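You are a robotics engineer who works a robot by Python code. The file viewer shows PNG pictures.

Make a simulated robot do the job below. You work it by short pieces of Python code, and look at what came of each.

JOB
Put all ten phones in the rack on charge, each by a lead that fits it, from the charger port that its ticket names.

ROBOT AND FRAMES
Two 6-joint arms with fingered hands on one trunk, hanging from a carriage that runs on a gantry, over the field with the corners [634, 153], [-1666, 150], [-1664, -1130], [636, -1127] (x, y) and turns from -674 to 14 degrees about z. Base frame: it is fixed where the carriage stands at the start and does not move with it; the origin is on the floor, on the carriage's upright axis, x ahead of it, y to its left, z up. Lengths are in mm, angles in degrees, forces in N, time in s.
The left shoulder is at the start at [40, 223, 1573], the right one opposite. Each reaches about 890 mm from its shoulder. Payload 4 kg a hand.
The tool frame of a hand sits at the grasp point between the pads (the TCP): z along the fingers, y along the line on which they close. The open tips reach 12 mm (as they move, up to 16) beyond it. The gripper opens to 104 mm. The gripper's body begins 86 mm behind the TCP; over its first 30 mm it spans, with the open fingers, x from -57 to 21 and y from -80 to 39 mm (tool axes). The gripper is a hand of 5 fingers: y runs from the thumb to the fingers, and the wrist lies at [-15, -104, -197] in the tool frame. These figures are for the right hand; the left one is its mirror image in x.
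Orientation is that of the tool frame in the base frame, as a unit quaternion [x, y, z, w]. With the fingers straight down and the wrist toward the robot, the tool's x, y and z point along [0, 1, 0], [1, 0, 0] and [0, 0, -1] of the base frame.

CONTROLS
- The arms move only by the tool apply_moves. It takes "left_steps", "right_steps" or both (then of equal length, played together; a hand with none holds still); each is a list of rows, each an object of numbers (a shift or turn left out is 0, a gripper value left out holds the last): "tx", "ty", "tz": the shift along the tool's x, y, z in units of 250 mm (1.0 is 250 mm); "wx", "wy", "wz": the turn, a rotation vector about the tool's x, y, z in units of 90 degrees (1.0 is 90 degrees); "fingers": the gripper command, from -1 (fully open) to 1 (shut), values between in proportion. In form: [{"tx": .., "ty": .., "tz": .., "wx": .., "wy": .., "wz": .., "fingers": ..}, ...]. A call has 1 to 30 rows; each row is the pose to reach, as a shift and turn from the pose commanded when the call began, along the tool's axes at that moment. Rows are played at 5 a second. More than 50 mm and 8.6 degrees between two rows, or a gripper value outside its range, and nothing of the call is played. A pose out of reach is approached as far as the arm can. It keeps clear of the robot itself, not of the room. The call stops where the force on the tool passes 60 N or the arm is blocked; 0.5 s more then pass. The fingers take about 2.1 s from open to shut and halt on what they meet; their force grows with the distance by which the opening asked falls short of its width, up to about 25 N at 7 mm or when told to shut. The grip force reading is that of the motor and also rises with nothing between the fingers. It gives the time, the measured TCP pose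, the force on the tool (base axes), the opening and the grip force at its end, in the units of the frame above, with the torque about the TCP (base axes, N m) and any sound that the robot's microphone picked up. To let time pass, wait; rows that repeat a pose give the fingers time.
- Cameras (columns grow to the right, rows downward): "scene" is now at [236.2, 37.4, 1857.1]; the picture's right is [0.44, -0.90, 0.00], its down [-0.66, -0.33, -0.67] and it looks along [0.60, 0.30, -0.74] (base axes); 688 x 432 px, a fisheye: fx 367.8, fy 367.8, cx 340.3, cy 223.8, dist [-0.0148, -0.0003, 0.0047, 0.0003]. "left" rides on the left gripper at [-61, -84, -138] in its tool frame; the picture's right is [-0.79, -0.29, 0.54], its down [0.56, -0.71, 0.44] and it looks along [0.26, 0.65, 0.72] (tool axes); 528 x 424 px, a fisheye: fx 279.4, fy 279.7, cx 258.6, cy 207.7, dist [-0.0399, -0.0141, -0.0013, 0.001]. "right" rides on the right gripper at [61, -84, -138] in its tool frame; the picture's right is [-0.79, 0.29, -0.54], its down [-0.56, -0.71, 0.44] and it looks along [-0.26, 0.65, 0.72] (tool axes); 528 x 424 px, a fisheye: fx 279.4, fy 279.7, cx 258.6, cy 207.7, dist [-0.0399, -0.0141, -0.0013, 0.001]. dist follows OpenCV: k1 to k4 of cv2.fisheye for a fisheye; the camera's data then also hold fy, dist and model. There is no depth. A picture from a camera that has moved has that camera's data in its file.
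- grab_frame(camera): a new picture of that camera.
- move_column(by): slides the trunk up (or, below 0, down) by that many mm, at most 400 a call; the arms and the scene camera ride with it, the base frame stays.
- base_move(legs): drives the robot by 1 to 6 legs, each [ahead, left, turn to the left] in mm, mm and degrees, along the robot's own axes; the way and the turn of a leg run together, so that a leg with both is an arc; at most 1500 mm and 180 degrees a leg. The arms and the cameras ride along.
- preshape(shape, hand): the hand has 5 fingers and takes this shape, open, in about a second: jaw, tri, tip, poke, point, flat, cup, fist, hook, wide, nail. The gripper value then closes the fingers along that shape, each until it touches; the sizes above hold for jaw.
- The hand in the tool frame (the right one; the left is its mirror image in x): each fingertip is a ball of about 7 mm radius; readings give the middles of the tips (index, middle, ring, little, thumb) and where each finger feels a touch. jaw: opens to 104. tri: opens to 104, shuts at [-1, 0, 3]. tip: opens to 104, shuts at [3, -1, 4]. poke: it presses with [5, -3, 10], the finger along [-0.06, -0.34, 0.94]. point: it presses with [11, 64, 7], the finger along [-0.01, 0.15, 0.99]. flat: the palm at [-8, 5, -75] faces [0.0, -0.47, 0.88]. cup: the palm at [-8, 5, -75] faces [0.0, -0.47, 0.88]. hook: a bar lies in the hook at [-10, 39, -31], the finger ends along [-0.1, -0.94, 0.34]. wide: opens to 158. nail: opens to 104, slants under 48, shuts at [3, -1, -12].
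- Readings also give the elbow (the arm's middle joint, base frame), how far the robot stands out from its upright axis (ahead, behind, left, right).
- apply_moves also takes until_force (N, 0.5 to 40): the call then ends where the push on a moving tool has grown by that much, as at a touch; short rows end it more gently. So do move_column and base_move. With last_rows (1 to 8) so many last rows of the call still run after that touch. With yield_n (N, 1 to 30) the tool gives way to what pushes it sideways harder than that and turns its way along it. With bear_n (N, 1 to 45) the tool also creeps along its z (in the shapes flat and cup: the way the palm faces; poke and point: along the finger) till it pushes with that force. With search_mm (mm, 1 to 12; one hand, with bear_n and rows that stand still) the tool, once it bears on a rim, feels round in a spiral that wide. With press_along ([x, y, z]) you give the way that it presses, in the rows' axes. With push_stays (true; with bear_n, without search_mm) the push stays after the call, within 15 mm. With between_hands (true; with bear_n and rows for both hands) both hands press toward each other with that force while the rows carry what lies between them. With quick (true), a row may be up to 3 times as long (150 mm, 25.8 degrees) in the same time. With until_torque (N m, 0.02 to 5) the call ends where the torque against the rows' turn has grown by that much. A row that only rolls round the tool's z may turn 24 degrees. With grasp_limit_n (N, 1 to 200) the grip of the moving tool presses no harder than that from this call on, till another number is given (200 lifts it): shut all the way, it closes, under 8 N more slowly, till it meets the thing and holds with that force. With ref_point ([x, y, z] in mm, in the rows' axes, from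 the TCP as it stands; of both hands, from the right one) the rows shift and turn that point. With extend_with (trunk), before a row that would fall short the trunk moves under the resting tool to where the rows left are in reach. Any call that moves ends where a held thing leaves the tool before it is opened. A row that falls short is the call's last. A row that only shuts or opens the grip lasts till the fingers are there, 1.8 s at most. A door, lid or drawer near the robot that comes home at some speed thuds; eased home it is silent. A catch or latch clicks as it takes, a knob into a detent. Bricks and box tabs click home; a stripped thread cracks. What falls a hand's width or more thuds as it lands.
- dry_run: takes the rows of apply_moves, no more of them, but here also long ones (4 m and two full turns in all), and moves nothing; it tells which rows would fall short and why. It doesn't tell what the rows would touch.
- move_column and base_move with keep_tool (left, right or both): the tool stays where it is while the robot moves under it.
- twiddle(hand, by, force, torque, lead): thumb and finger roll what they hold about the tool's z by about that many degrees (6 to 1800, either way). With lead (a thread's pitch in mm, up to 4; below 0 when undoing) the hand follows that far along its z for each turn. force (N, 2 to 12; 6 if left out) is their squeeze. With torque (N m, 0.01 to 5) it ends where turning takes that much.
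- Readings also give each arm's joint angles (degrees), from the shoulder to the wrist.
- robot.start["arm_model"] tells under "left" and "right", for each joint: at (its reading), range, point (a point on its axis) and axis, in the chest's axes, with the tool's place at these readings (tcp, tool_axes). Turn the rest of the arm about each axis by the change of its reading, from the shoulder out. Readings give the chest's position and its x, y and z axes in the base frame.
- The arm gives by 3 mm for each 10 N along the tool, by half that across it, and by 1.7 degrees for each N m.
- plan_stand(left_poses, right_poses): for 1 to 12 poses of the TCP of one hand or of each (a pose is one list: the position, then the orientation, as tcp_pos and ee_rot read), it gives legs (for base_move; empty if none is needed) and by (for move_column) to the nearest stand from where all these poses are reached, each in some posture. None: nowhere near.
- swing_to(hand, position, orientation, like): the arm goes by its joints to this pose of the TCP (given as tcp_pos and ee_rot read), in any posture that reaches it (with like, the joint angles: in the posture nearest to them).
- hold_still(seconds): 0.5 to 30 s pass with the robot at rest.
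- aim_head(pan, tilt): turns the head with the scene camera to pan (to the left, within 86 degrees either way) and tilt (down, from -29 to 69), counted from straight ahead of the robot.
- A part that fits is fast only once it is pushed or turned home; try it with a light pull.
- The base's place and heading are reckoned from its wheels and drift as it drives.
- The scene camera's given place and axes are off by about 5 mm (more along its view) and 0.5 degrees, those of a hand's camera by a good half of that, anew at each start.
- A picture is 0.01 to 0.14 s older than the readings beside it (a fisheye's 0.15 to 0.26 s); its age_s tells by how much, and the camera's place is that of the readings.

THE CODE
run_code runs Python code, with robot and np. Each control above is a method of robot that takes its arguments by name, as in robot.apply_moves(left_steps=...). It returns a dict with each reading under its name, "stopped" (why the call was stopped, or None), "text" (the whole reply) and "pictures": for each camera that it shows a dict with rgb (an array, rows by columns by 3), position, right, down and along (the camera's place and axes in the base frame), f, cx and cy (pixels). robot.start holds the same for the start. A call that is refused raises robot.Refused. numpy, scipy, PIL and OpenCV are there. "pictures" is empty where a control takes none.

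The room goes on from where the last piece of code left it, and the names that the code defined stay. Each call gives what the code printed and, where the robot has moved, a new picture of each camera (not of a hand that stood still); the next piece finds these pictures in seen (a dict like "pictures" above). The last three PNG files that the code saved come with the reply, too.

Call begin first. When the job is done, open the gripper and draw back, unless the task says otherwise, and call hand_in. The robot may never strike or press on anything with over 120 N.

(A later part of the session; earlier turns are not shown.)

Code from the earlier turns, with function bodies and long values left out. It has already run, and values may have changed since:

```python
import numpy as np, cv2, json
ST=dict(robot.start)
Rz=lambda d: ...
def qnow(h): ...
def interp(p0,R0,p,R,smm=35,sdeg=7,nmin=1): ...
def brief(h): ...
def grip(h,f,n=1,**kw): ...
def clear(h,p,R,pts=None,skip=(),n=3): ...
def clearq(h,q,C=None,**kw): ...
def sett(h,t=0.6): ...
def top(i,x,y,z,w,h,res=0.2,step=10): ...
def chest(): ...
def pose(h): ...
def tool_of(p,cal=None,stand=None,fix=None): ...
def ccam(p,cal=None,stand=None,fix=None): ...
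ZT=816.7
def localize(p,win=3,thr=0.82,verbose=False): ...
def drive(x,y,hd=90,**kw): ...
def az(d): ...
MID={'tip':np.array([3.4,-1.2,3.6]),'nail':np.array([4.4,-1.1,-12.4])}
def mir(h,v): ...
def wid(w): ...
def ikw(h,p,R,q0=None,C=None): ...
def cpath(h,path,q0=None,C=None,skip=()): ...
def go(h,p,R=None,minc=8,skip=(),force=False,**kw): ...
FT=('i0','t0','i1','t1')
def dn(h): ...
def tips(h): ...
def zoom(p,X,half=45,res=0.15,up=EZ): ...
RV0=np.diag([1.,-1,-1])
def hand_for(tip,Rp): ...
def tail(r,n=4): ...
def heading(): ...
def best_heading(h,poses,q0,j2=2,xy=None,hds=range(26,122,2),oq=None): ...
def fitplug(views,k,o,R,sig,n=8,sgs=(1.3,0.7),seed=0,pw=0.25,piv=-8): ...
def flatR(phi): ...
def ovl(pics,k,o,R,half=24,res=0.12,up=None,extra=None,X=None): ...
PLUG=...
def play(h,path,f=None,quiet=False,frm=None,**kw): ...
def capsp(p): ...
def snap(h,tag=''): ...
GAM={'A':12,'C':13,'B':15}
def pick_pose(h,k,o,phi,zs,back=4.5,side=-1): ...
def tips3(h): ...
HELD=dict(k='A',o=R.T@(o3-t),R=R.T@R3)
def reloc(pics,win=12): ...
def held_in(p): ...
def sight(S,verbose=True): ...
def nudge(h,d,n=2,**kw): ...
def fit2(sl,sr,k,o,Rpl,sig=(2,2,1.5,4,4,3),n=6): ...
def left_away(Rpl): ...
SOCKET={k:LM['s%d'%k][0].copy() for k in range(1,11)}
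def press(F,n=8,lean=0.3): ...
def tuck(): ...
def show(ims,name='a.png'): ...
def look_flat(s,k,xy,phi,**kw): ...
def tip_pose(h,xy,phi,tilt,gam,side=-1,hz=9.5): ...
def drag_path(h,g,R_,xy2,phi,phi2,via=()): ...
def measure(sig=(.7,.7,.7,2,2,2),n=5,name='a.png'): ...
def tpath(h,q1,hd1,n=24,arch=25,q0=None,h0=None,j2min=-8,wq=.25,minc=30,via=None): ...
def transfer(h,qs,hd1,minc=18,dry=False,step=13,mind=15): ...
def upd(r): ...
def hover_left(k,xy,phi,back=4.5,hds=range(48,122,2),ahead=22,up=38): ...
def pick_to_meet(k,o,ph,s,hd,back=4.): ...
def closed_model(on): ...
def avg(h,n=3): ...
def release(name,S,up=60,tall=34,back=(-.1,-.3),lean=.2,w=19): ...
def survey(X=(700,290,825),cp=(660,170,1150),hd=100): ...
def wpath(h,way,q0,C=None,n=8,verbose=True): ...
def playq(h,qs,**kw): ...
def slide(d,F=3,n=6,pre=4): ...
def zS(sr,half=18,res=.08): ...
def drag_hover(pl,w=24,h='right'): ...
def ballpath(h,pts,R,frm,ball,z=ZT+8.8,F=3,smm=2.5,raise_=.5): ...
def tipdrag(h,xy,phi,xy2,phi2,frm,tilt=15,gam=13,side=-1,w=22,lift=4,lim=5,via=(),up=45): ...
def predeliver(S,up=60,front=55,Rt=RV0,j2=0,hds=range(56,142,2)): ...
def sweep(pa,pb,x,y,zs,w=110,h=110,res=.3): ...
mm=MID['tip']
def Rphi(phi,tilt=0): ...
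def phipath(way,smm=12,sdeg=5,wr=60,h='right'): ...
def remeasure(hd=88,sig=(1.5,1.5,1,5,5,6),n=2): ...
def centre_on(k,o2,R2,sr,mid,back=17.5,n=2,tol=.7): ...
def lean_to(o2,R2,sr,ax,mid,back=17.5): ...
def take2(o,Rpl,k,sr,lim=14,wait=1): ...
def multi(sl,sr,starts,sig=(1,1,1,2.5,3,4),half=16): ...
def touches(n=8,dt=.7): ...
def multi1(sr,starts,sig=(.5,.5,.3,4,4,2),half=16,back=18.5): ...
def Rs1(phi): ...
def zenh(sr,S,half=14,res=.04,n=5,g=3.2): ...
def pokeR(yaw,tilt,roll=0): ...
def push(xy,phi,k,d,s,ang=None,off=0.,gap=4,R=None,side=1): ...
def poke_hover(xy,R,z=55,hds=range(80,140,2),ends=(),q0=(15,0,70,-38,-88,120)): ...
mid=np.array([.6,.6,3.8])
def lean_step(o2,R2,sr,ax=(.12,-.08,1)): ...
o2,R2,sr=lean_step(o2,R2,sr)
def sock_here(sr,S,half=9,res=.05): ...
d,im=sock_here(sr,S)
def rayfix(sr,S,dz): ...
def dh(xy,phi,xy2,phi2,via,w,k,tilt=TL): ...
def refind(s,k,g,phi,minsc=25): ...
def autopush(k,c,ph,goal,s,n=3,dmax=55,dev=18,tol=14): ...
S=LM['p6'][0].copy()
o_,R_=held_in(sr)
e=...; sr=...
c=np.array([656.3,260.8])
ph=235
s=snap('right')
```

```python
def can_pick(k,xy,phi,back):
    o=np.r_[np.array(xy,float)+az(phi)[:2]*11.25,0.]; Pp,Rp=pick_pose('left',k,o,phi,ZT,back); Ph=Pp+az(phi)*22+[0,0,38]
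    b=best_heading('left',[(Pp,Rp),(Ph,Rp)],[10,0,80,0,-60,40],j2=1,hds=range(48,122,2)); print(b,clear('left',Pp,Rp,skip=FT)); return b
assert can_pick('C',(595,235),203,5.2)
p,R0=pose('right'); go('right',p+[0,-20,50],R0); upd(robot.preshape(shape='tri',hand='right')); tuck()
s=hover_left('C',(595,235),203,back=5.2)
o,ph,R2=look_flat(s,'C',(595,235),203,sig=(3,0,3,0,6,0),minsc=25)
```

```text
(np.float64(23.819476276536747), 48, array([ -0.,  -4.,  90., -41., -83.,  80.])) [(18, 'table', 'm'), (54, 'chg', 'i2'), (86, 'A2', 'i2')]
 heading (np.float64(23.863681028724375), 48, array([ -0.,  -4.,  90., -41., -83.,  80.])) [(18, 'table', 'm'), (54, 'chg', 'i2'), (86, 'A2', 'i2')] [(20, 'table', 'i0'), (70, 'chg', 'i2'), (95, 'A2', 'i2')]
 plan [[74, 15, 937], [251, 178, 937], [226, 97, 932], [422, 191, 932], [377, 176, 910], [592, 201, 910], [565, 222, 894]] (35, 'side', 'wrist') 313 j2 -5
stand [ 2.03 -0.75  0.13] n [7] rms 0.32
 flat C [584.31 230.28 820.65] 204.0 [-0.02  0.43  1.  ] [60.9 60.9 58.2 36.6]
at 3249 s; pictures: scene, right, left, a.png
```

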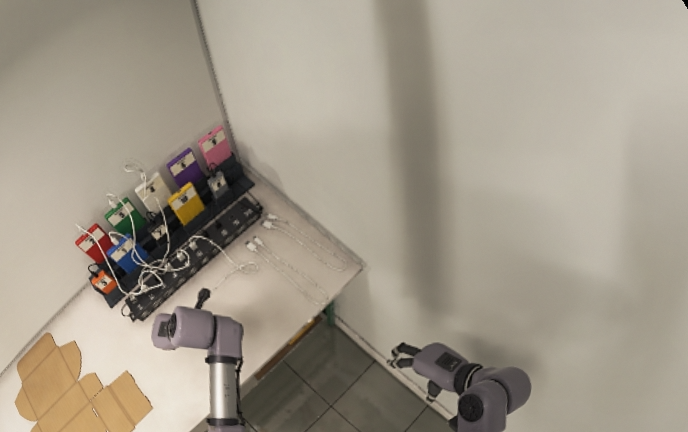

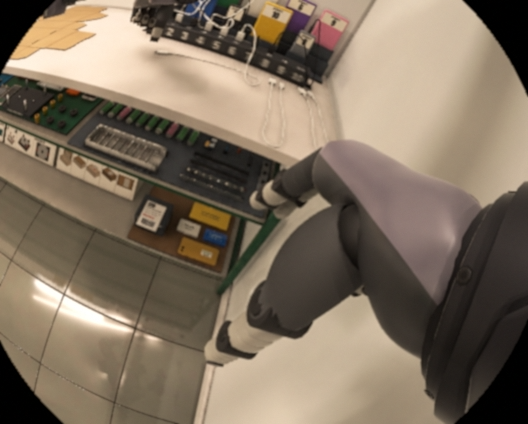

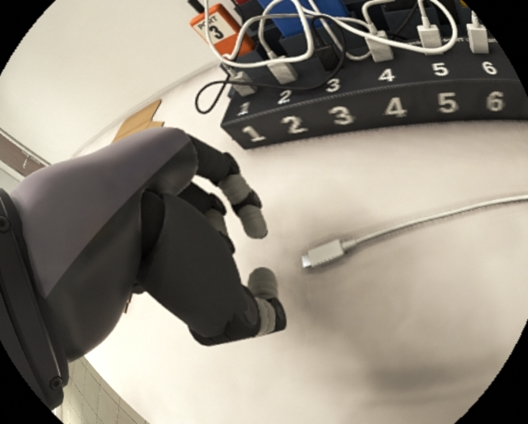

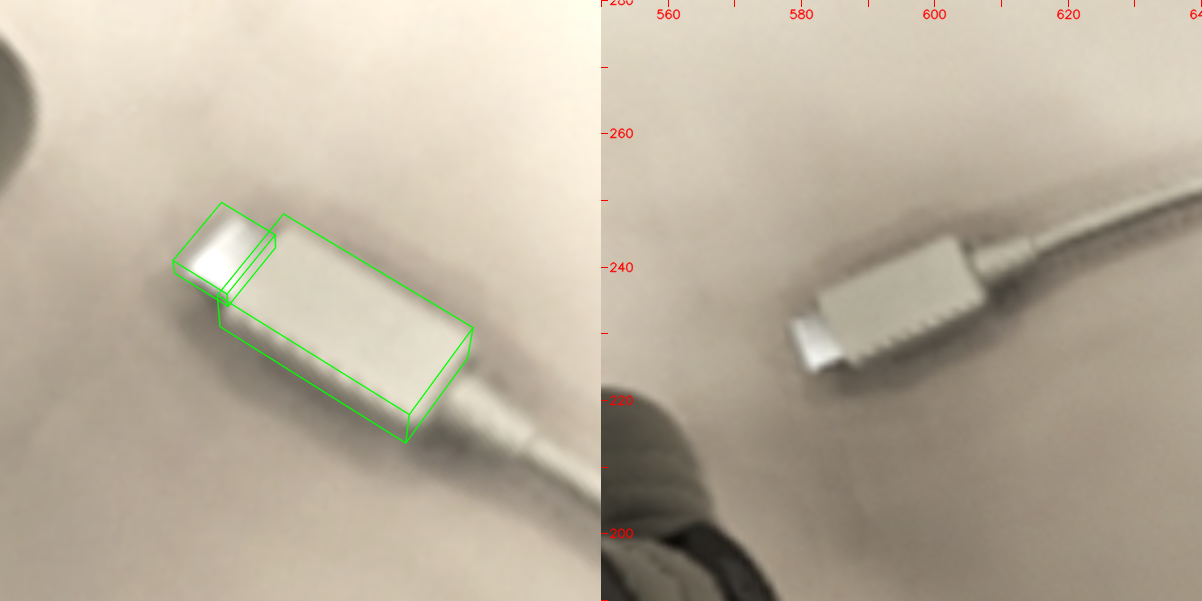

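```python
o2,R2,sl,sr,d=pick_to_meet('C',o,ph,s,82,back=5.2)
assert np.abs(d).max()<3 and ST['right_touch'] is None
o2,R2,sr=centre_on('C',o2,R2,sr,mid,n=1)
```

```text
down [0.16 1.82 2.36] True [None, [-5.9, -13.7, -5.0]]
 shut 0.0 4.3 ([[-6.0, 1.1, -11.9], [0.5, -6.8, -13.9]], None) []
 lift 0.0 4.9 ([[-6.0, 1.1, -11.9], [0.1, -8.1, -13.7]], None)
Traceback (most recent call last):
  File "code436", line 1, in <module>
    o2,R2,sl,sr,d=pick_to_meet('C',o,ph,s,82,back=5.2)
                  ~~~~~~~~~~~~^^^^^^^^^^^^^^^^^^^^^^^^
  File "code204", line 4, in pick_to_meet
    if ST['left_grip_width']<PLUG[k]['body'][0]-7.5 or not ST['left_touch'] or ST['left_touch'][0] is None: show([zoom(x,tool_of(x)[0],35,.15)[0] for x in(s1,s2,s3)]); raise Exception('no plug')
                                                                                                                                                                        ^^^^^^^^^^^^^^^^^^^^^^^^^^
Exception: no plug
at 3259 s; pictures: scene, left, a.png
```

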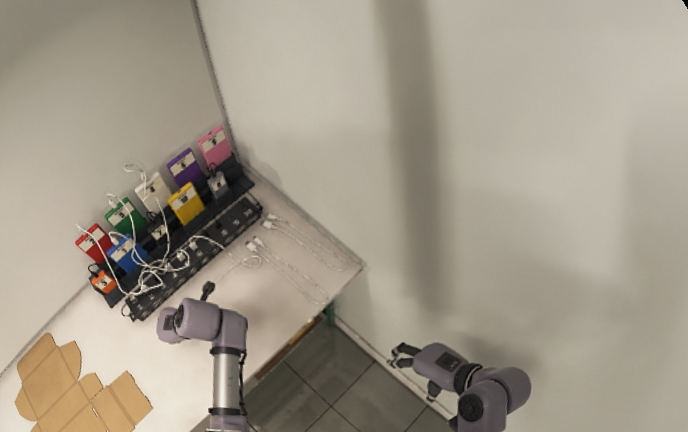

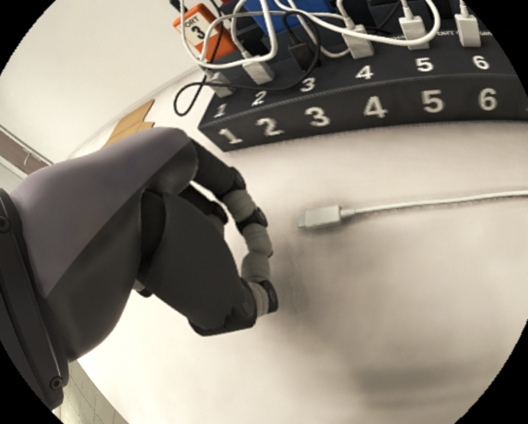

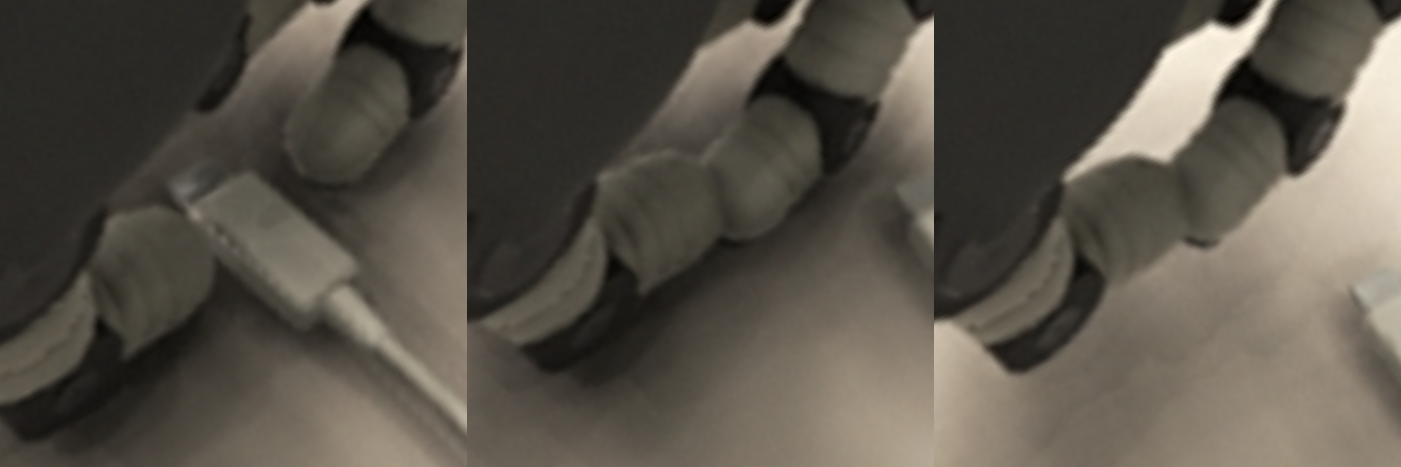

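```python
grip('left',wid(20),2); sett('left',.5); s=snap('left'); localize(s,3); show([top(s,615,260,ZT+5,120,100,.17,10)]); print(GAM,MID,ST['left_fingertips'])
```

```text
{'A': 12, 'C': 13, 'B': 15} {'tip': array([ 3.4, -1.2,  3.6]), 'nail': array([  4.4,  -1.1, -12.4]), 'tri': array([-1.3, -0.6,  3.7])} [[-7.0, 15.7, -12.3], [9.7, -3.1, -47.2], [26.0, -7.9, -56.7], [41.0, -9.1, -62.8], [0.3, -17.6, -13.1]]
at 3263 s; pictures: scene, left, a.png
```

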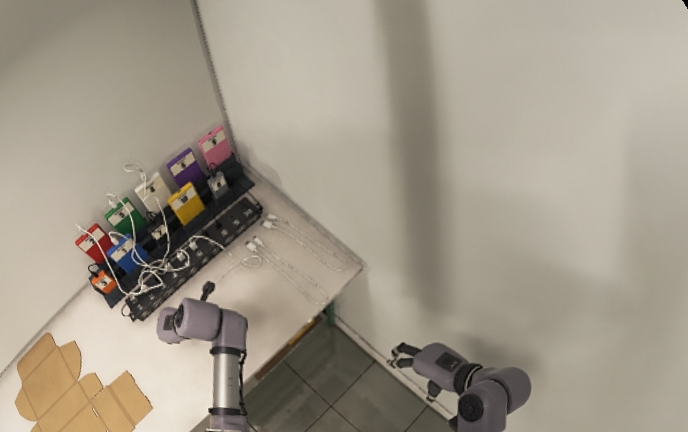

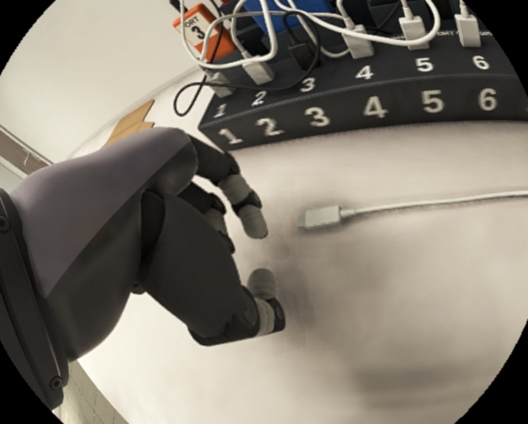

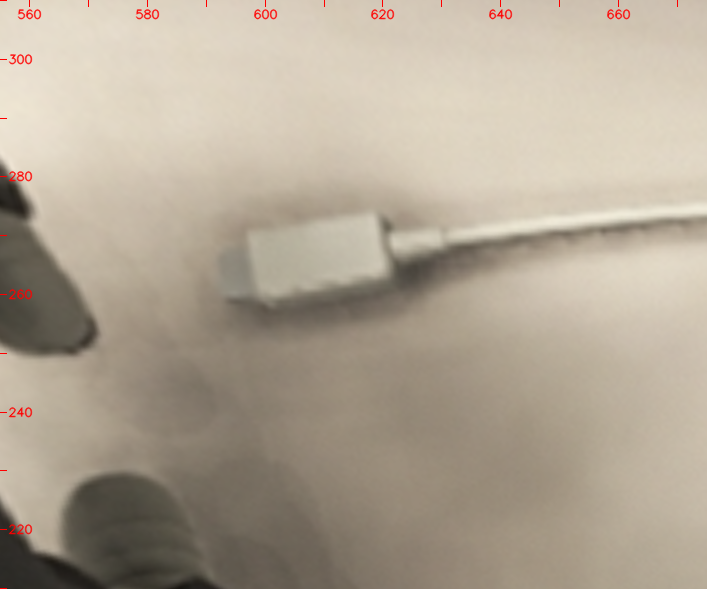

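```python
def nailpick(h,k,o,phi,zs,frm,back=4.5,side=-1,lim=5,lift=30):
    Pp,Rp=pick_pose(h,k,o,phi,zs,back,side)
    path=interp(*frm,Pp+[0,0,12],Rp,smm=12)+[(Pp+[0,0,5],Rp)]*2; play(h,path,frm=frm)
    p,R=pose(h); play(h,interp(p,R,p+[0,0,-9],R,smm=1.2),until_force=1.8,quiet=True); print(' down',pose(h)[0]-Pp,ST['stopped'] is not None,tips(h)[1])
    for i in range(3):
        sett(h,.5); s1=snap(h); t,R=tool_of(s1)
        o1,R1,v,sc=fitplug([(ccam(s1),capsp(s1))],k,np.r_[o[:2],zs+.6+PLUG[k]['body'][1]/2],flatR(phi),(1.5,0,1.5,0,2,0),n=3,piv=-8)
        m=t+R@mir(h,MID['nail']); d=o1-R1[:,2]*back-m; d[2]=0; print(' plug-mid',(flatR(phi).T@d)[[0,2]],'h',round(m[2]-zs,1),sc[0])
        if sc[0]<25 or np.linalg.norm(d)<1.0 or np.linalg.norm(d)>4 or i==2: break
        nudge(h,d*.8+[0,0,.5],n=2)
    r=upd(robot.apply_moves(**{h+'_steps':[dict(fingers=1.0)]*8},grasp_limit_n=lim,bear_n=3,press_along=dn(h))); print(' shut',ST[h+'_grip_width'],ST[h+'_grip_force'],tips(h),tail(r))
    s2=snap(h); p,R=pose(h); play(h,[(p+[0,0,z],R) for z in np.arange(4,lift+1,7)]); sett(h,0.5); print(' lift',ST[h+'_grip_width'],ST[h+'_grip_force'],tips(h))
    s3=snap(h); PICK[:]=[s1,s2,s3]; return s1,s2,s3
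PICK=[]
assert can_pick('C',(610,266),188,5.2)
s=hover_left('C',(610,266),188,back=5.2)
o,ph,R2=look_flat(s,'C',(610,266),188,sig=(3,0,3,0,6,0),minsc=25)
```

```text
(np.float64(6.789542055927101), 48, array([  2.,   1.,  89., -33., -75.,  67.])) [(17, 'chg', 'i2'), (18, 'table', 'm'), (49, 'A3', 'i2')]
 heading None [(17, 'chg', 'i2'), (18, 'table', 'm'), (49, 'A3', 'i2')] [(20, 'table', 'i0'), (35, 'chg', 'i1'), (53, 'A2', 'i2')]
Traceback (most recent call last):
  File "code438", line 16, in <module>
    s=hover_left('C',(610,266),188,back=5.2)
  File "code192", line 9, in hover_left
    C=(chest()[0],Rz(bb[1])); qh,e=ikw('left',Ph+[0,0,45],Rp,bb[2],C)
                     ~~^^^
TypeError: 'NoneType' object is not subscriptable
at 3266 s; pictures: scene
```

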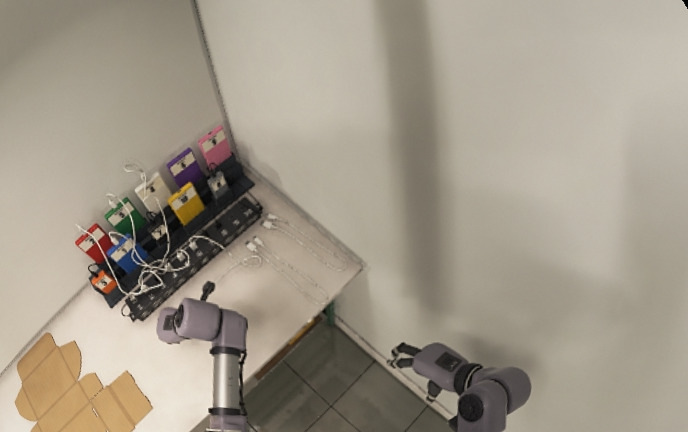

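```python
print(clearq('right',qnow('right')),chest()[0],heading())
xy=(610,266); phi=188; o=np.r_[np.array(xy,float)+az(phi)[:2]*11.25,0.]; Pp,Rp=pick_pose('left','C',o,phi,ZT,5.5); Ph=Pp+az(phi)*22+[0,0,38]
go('left',Ph,Rp,minc=5); sett('left',.6); s=snap('left'); reloc([s]); o,ph,R2=look_flat(s,'C',xy,phi,sig=(3,0,3,0,6,0),minsc=25)
```

```text
[(31, 'side', 'wrist'), (228, 'table', 'i1'), (510, 'chg', 'i2')] [ 548.1 -318.4 1381.1] 48.22666961918373
stand [ 1.99 -0.12  0.12] n [7] rms 0.33
 flat C [598.17 263.92 820.65] 190.2 [-0.01  0.76  2.23] [68.5 68.5 68.5 45.1]
at 3269 s; pictures: scene, left, a.png
```

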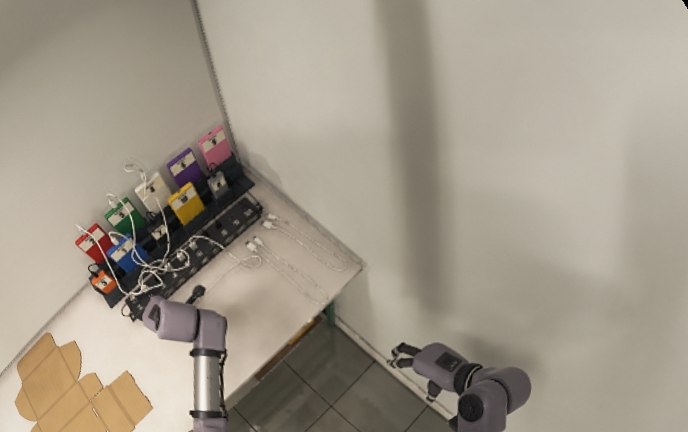

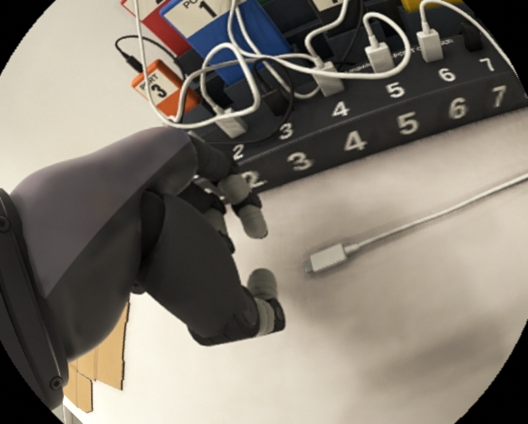

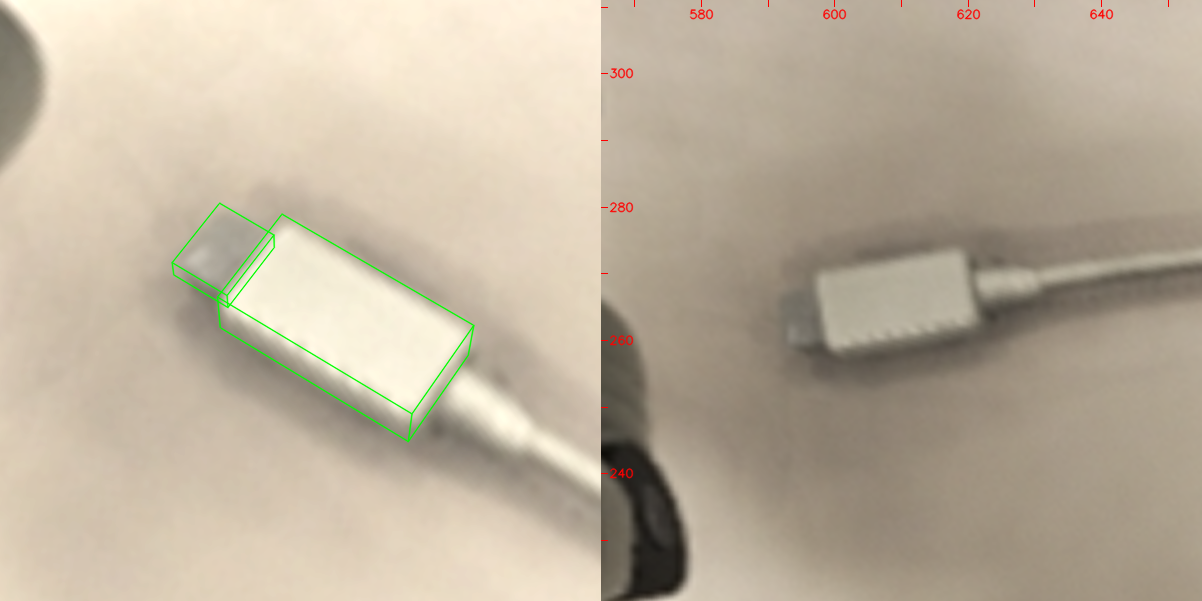

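```python
o2,R2,sl,sr,d=pick_to_meet('C',o,ph,s,82,back=5.5)
assert np.abs(d).max()<3 and ST['right_touch'] is None
o2,R2,sr=centre_on('C',o2,R2,sr,mid,n=1)
```

```text
down [-1.89  1.36  1.41] True [None, [-5.4, -13.0, -4.6]]
 plug-mid [ 1.63 -0.85] h 8.0 78.4
 plug-mid [-0.78 -0.25] h 8.8 86.6
 shut 7.6 4.8 ([[-7.5, 7.3, -11.7], [-0.6, -14.0, -14.0]], [[-5.8, 5.5, -7.8], [-1.6, -7.7, -12.6]]) []
 lift 7.0 4.8 ([[-7.4, 9.3, -11.4], [-0.3, -13.7, -13.0]], [[-3.9, 4.2, -9.8], [-1.9, -7.9, -12.5]])
 plan [[666, 249, 921], [553, 261, 921], [681, 226, 976], [572, 241, 976], [693, 201, 1007], [589, 219, 1007], [648, 201, 1017]] (31, 'side', 'wrist') 158 j2 -7
left: p=[ 648.98  200.46 1017.2 ] F=[0.8, -0.1, 0.2] w=7.4 gf=5.0 q=[   4.4   -6.9   79.1  126.7  -59.7 -148.7] stop=None ([[-7.4, 8.2, -11.3], [0.0, -13.1, -12.9]], [[-5.6, 4.3, -11.7], [-0.9, -8.7, -10.3]])
stand [ 0.81 -0.55  0.16] n [3, 5] rms 0.21
 inleft [ 1.46 -0.18 -2.85 -0.31 -8.12 -1.21] [41.4 41.3 30.2 24.2]
 square [   4.   -8.   79.  131.  -58. -145.   -7.   -8.   91.  130.  -28.  -24.] [ 1.53  3.79 16.72]
 approach [ -7.  -8.  92. 129. -27. -23.] 0.0 (75, 'table', 'wrist') 38 5
 fix [-0.59 -0.28  0.43  0.06 -0.03 -0.05] [-0.78 -0.26 -0.05 -0.   -0.11  0.08]
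 off [ 0.12 -0.58 -0.82] None ([[-6.8, 7.5, -10.8], [-0.1, -13.5, -13.5]], [[-4.1, 4.0, -7.9], [-3.8, -9.1, -4.6]])
 fit2 [ 0.47 -2.94 -0.3   2.69  2.54 -1.63] [83.  83.  81.6 81. ]
[ 0.82 -3.32 -0.32]
Traceback (most recent call last):
  File "code440", line 2, in <module>
    assert np.abs(d).max()<3 and ST['right_touch'] is None
           ^^^^^^^^^^^^^^^^^^^^^^^^^^^^^^^^^^^^^^^^^^^^^^^
AssertionError
at 3316 s; pictures: scene, right, left, b.png
```

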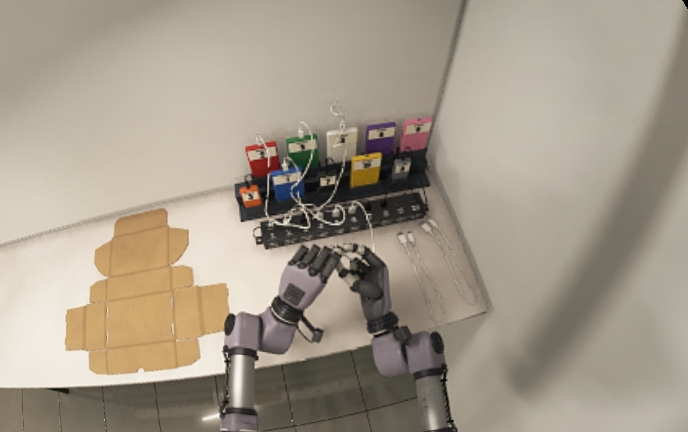

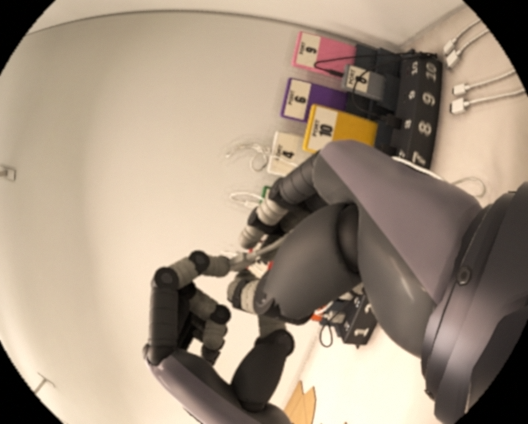

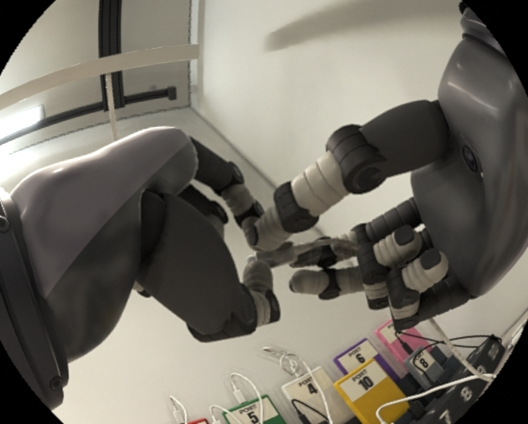

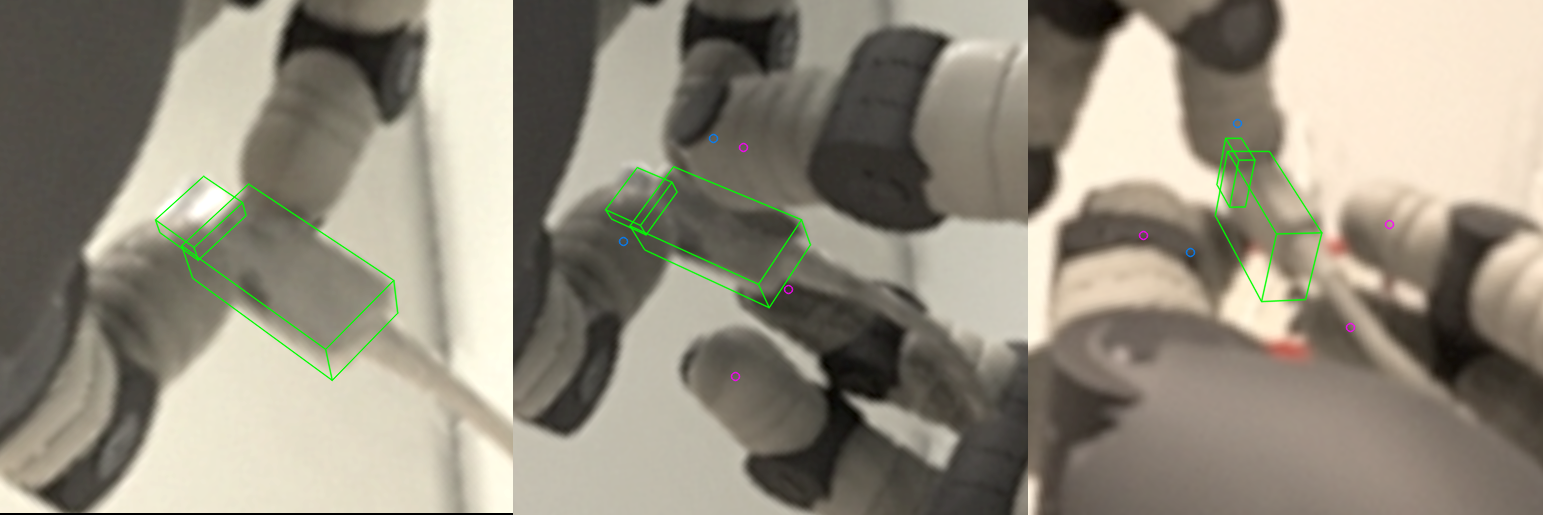

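```python
o2,R2,sr=centre_on('C',o2,R2,sr,mid,n=1); print(tips('left'),ST['left_grip_force'],ST['right_touch'])
pn,Rn,D,q=lean_to(o2,R2,sr,(.12,-.08,1),mid)
```

```text
plug centre in hand [0.82 2.23 4.16] axis [0.14 0.02 0.99] x [-0.97  0.2   0.13]
 fit2 [-0.63 -0.78  0.38 -0.53  0.68 -3.56] [81.3 81.  80.4 80.4]
 plug centre in hand [1.4  1.12 5.16] axis [0.12 0.02 0.99] x [-0.96  0.26  0.12]
([[-6.8, 7.5, -10.8], [-0.1, -13.5, -13.5]], [[-4.0, 4.0, -8.4], [-3.1, -8.8, -4.4]]) 5.3 None
 lean [ -9. -10.  95. 130. -22. -25.] 0.02 hands 3.3 -> 5.8 (np.int64(0),) [(65, 'table', 'wrist')]
at 3317 s; pictures: scene, c.png
```

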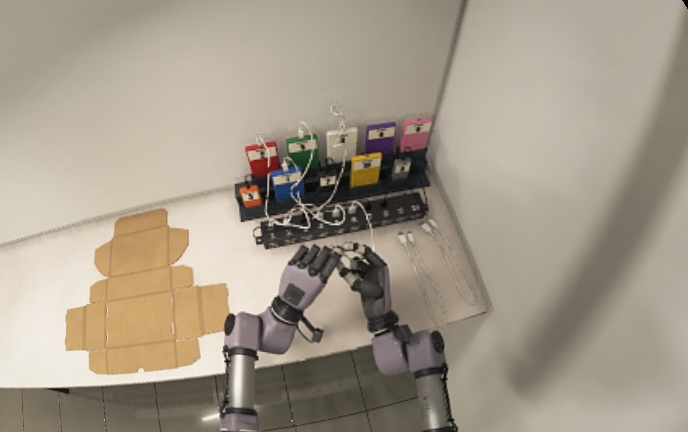

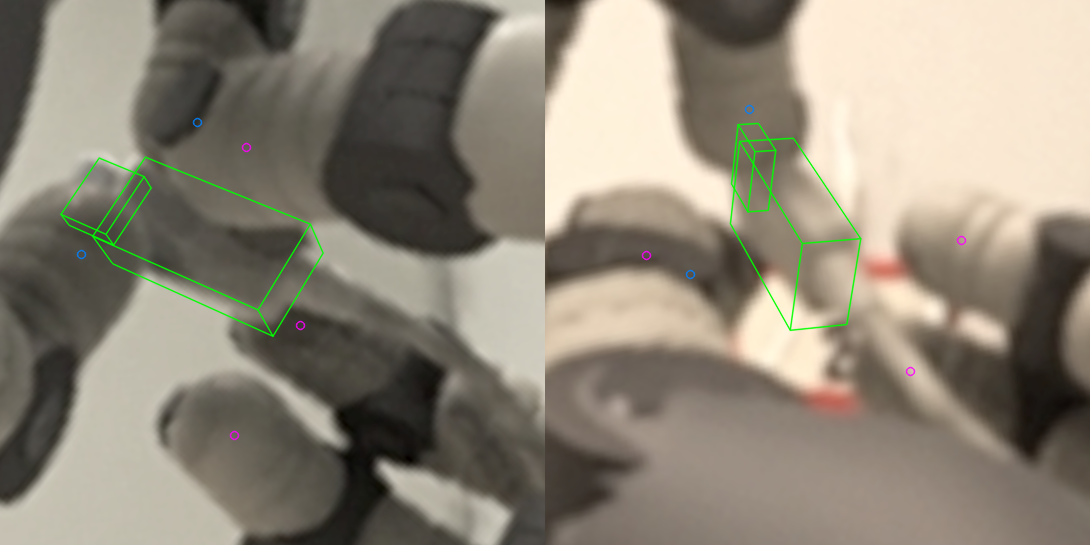

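```python
t,R=tool_of(sr); play('right',interp(t,R,pn,Rn,smm=3,sdeg=2)+[(pn,Rn)],frm=(t,R)); sett('right',.5); print(ST['right_touch'],tips('left'))
sl=snap('left'); sr=snap('right'); localize(sl,4); localize(sr,4); o2,R2=fit2(sl,sr,'C',o2,R2@Rz(-5),sig=(1.5,1.5,1.2,3,3,4))
o2,R2,sr=centre_on('C',o2,R2,sr,mid,n=1,tol=1.)
assert ST['left_touch'] is not None
take2(o2,R2,'C',sr); grip('right',1,3,grasp_limit_n=19); touches(5,.6)
HELD['R']=HELD['R']@Rz(-5); sl,sr=measure((1.2,1.2,1.5,4,4,4))
```

```text
None ([[-7.3, 6.9, -12.6], [-0.1, -13.5, -13.5]], [[-3.7, 4.2, -7.0], [-2.3, -8.7, -6.0]])
 fit2 [-0.27  0.26  0.2  -0.05  2.53 -0.4 ] [88.2 88.1 87.8 86.9]
 plug centre in hand [0.48 0.43 3.17] axis [ 0.07 -0.07  0.99] x [-0.93  0.35  0.09]
 closed 0.1 7.2 ([[5.9, 7.5, 5.0], [-9.9, 2.4, 3.6], [-0.6, -9.6, 3.2]], [[4.2, 3.3, 4.5], [-4.4, 0.9, 4.2], [1.9, -3.7, 3.1]])
 held 0.1 14.0 ([[5.9, 7.5, 5.0], [-9.5, 1.4, 2.9], [-0.9, -8.0, 3.1]], [[4.9, 2.8, 5.4], [-5.1, -1.3, 2.2], [0.7, -3.1, 4.5]])
 contacts [[4.9, 4.0, 4.9], [-5.3, -1.1, 2.2], [0.2, -1.9, 3.2]] tips [[6.6, 7.8, 5.4], [-10.3, -1.0, 2.5], [-0.4, -7.0, 3.2]] gf 19.3
 fit2 [ 0.03  0.91  1.39 -0.95  3.77  0.64] [71.4 71.4 61.2 55.9]
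 HELD [ 0.9  -1.58 21.97] [ 0.01 -0.06  1.  ] [-0.9   0.42  0.03] tip [ 0.95 -1.96 28.65]
at 3332 s; pictures: scene, right, left, a.png
```

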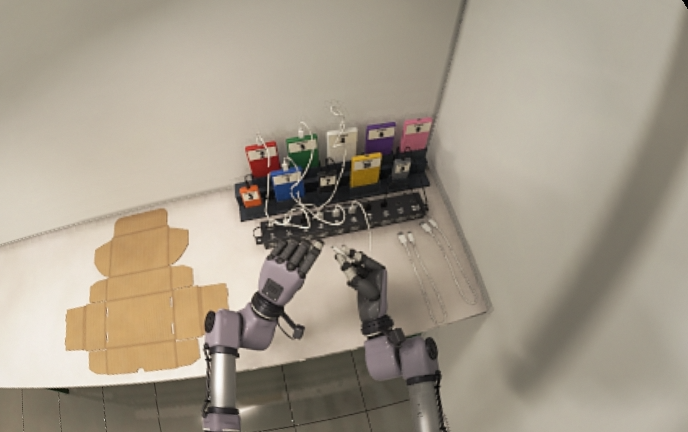

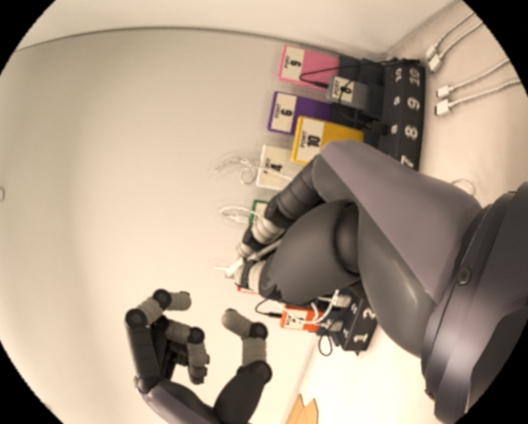

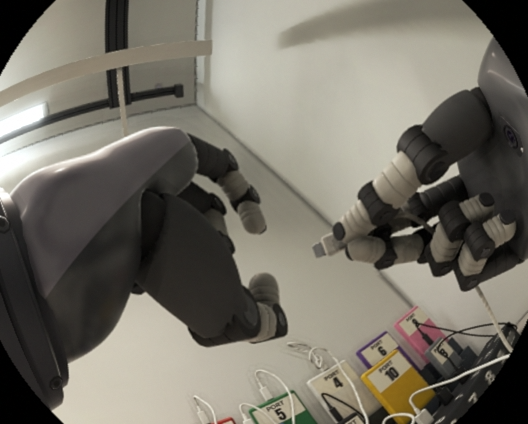

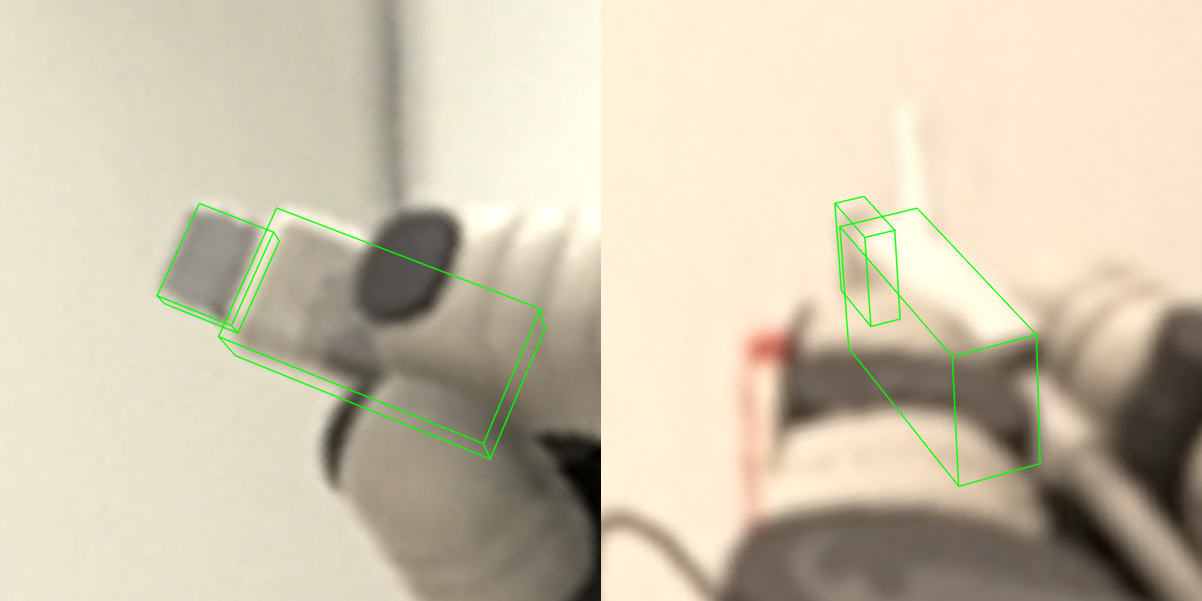

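```python
touches(4,.6); sl=avg('left',3); sr=avg('right',3); localize(sl,4); localize(sr,4)
res=multi(sl,sr,[(np.array([0,1.,0]),-3,0,0),(np.array([.5,1.5,0]),-5,2,-5),(np.array([.5,2,0]),-7,3,-10),(np.array([.5,2,0]),-6,3,3)],sig=(1,1,1,3,3,3),half=16)
```

```text
contacts [[5.0, 4.0, 5.0], [-4.8, -1.3, 1.7], [0.2, -1.8, 2.8]] tips [[6.6, 7.8, 5.4], [-10.3, -1.0, 2.5], [-0.4, -7.0, 3.2]] gf 18.6
73.2 [ 0.77 -1.66 21.95] [-0.   -0.06  1.  ] [-0.91  0.41  0.02]
71.7 [ 0.99 -1.51 22.03] [ 0.   -0.05  1.  ] [-0.88  0.48  0.03]
65.1 [ 0.54 -1.88 21.98] [-0.01 -0.06  1.  ] [-0.85  0.52  0.03]
69.2 [ 0.62 -1.69 21.96] [-0.01 -0.06  1.  ] [-0.92  0.39  0.02]
at 3334 s; pictures: scene, a.png
```

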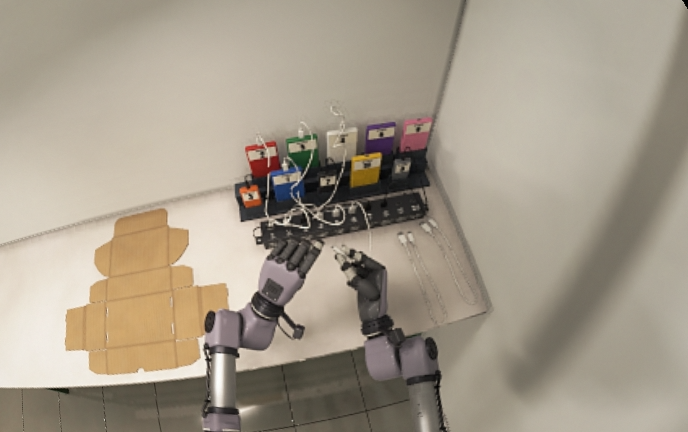

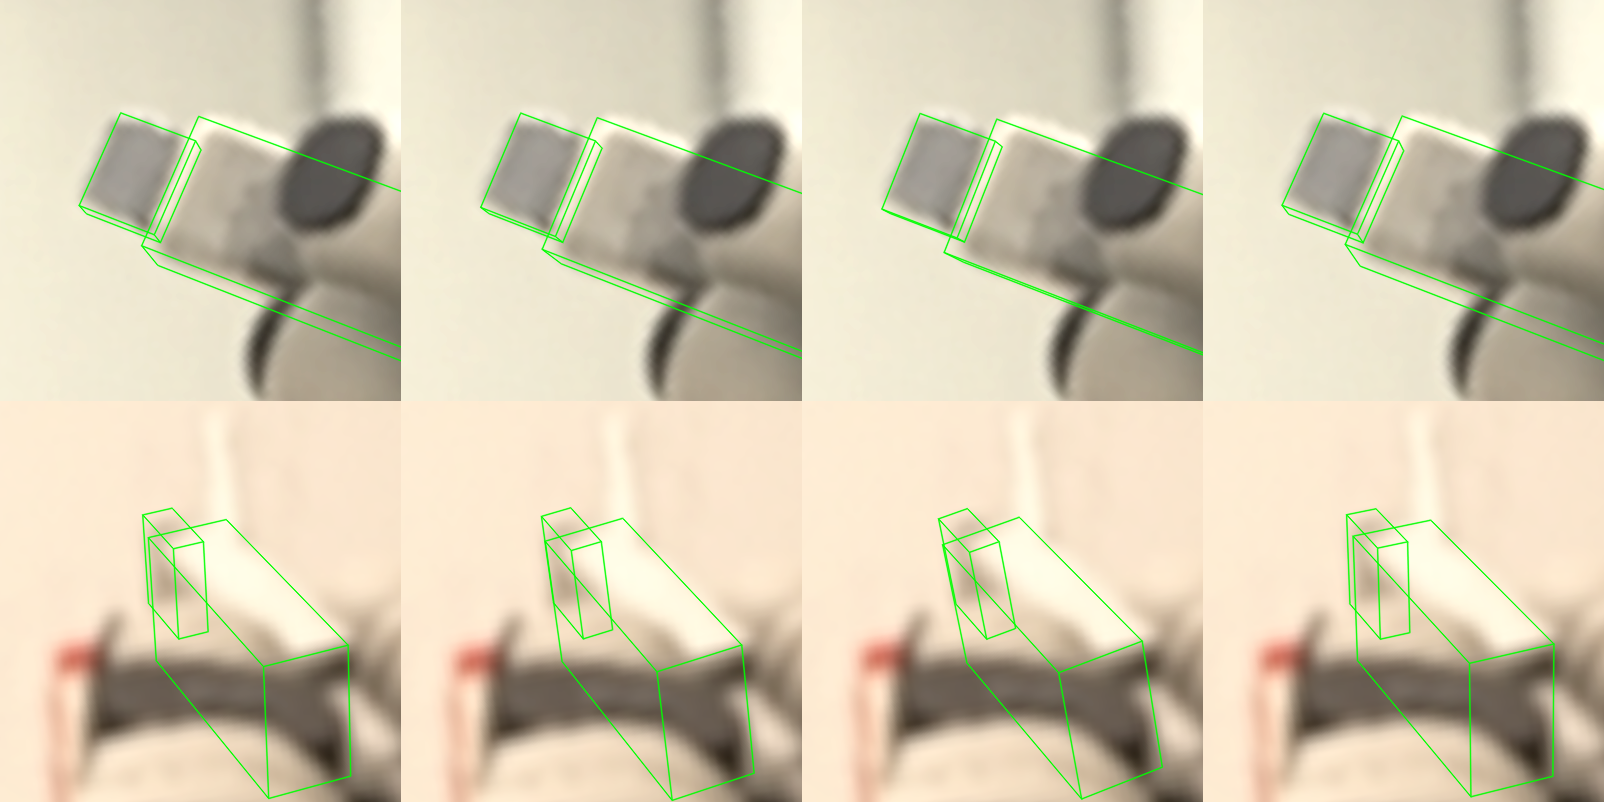

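```python
HELD.update(o=(res[0][0]+res[1][0])/2,R=res[0][1]@Rz(-1.5)); closed_model(True); S=np.array(SOCKET[6])
pn,Rn=hand_for(S,RV0); print(clear('right',pn-[0,0,7],Rn,skip=(),n=5))
pre=np.array([S[0],390,S[2]+50]); pp,_=hand_for(pre,RV0)
for yb in(chest()[0][1],-270):
    b=best_heading('right',[(pn,Rn),(pp,Rn)],[10,0,80,0,-60,0],j2=0,hds=range(56,142,2),xy=(chest()[0][0],yb)); print(yb,b)
```

```text
[(9, 'back', 'i3'), (11, 'backrow', 't0'), (68, 'C4', 't2'), (69, 'ph10', 't0'), (81, 'B8', 't0')]
-318.1760172882066 (np.float64(28.226617202303423), 104, array([ 35.,  16.,  87.,  -9., -89.,  32.]))
-270 (np.float64(4.000000000000001), 94, array([ 37.,   1.,  88., -18., -88.,  24.]))
at 3334 s; pictures: none, as the robot has not moved
```

```python
left_away(R2); drive(543,-272,heading()); print(tips3('right'))
sr,Rn=predeliver(S,up=50,front=70); o_,R_=held_in(sr); show([ovl([sr],'C',o_,R_,17,.06,X=o_-R_[:,2]*2),zoom(sr,S,60,.2)[0]])
```

```text
drive None [ 543.7  -271.99 1382.3 ] 81.9
([[6.6, 7.8, 5.4], [-10.3, -1.0, 2.5], [-0.6, -7.2, 2.6]], [[5.4, 3.9, 5.7], [-4.9, 0.1, 1.7], [0.6, -1.8, 3.6]])
 heading (np.float64(3.999999999999999), 94, array([ 37.,   1.,  87., -18., -88.,  24.])) [(9, 'back', 'i3'), (46, 'backrow', 'm'), (68, 'C4', 't2'), (95, 'ph10', 't2')]
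 plan [[804, 292, 1061], [680, 334, 1061], [833, 390, 1100]] (-9, 'side', 'wrist') 212 j2 -10
Traceback (most recent call last):
  File "code445", line 2, in <module>
    sr,Rn=predeliver(S,up=50,front=70); o_,R_=held_in(sr); show([ovl([sr],'C',o_,R_,17,.06,X=o_-R_[:,2]*2),zoom(sr,S,60,.2)[0]])
          ~~~~~~~~~~^^^^^^^^^^^^^^^^^^
  File "code296", line 4, in predeliver
    transfer('right',tpath('right',ikw('right',pp,Rn,b[2],(chest()[0],Rz(b[1])))[0],b[1],arch=0),b[1])
    ~~~~~~~~^^^^^^^^^^^^^^^^^^^^^^^^^^^^^^^^^^^^^^^^^^^^^^^^^^^^^^^^^^^^^^^^^^^^^^^^^^^^^^^^^^^^^^^^^^
  File "code164", line 27, in transfer
    if cl[0]<minc or dd<mind: raise Exception('transfer refused')
                              ^^^^^^^^^^^^^^^^^^^^^^^^^^^^^^^^^^^
Exception: transfer refused
at 3340 s; pictures: scene, right, left
```

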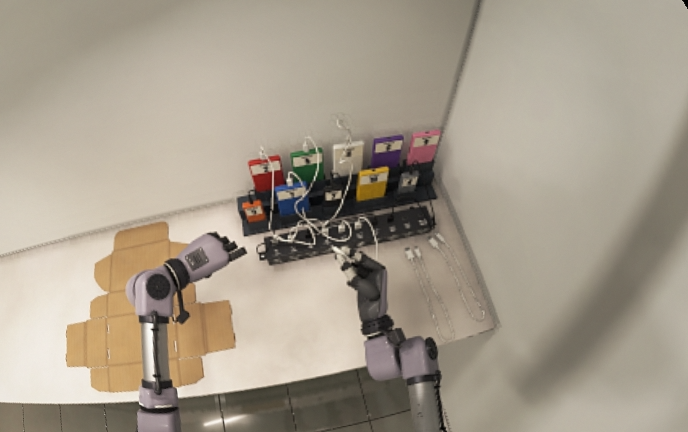

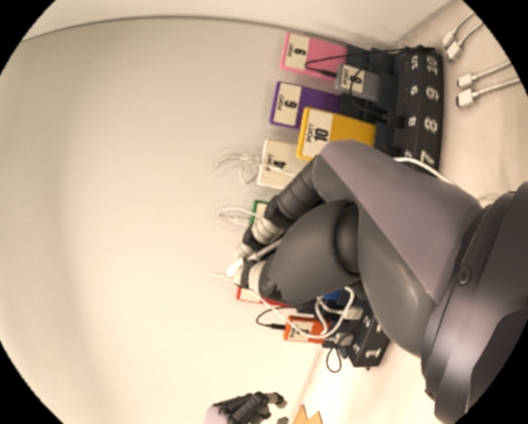

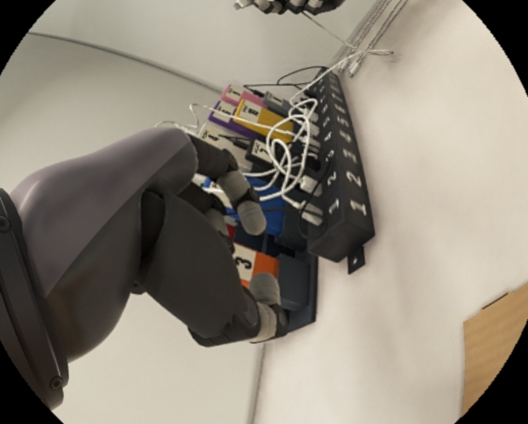

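```python
def predeliver(S,up=60,front=55,Rt=RV0,j2=0,hds=range(56,142,2),step=5,minc=18):
    pn,Rn=hand_for(S,Rt); pre=np.array([S[0],min(S[1]-front,320+(S[2]>900)*70),max(S[2]+up,950)])
    pp,_=hand_for(pre,Rt); b=best_heading('right',[(pn,Rn),(pp,Rn)],[10,0,80,0,-60,0],j2=j2,hds=hds); print(' heading',b,clear('right',pn-[0,0,9],Rn,skip=FT,n=4))
    transfer('right',tpath('right',ikw('right',pp,Rn,b[2],(chest()[0],Rz(b[1])))[0],b[1],arch=0,minc=50),b[1],step=step,minc=minc)
    sett('right',.6); s=snap('right'); reloc([s]); print(brief('right'),tips3('right')); return s,Rn
sr,Rn=predeliver(S,up=50,front=70); o_,R_=held_in(sr); show([ovl([sr],'C',o_,R_,17,.06,X=o_-R_[:,2]*2),zoom(sr,S,60,.2)[0]])
```

```text
heading (np.float64(3.999999999999999), 94, array([ 37.,   1.,  87., -18., -88.,  24.])) [(9, 'back', 'i3'), (46, 'backrow', 'm'), (68, 'C4', 't2'), (95, 'ph10', 't2')]
 plan [[703, 258, 1038], [665, 267, 1038], [760, 309, 1061], [718, 323, 1061], [826, 357, 1086], [781, 375, 1086], [833, 390, 1100]] (34, 'side', 'wrist') 212 j2 -10
stand [ 0.18 -0.43  0.03] n [13] rms 0.6
right: p=[ 830.74  389.59 1100.62] F=[-0.3, 0.0, 0.2] w=0.1 gf=19.7 q=[ 37.2   1.   87.5 -18.  -88.   24.5] stop=None ([[6.2, 8.3, 5.3], [-10.2, -2.0, 1.9], [-0.6, -5.4, 2.7]], [[5.2, 3.6, 4.3], None, [-1.2, -2.3, 2.9]])
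at 3352 s; pictures: scene, right, left, a.png
```

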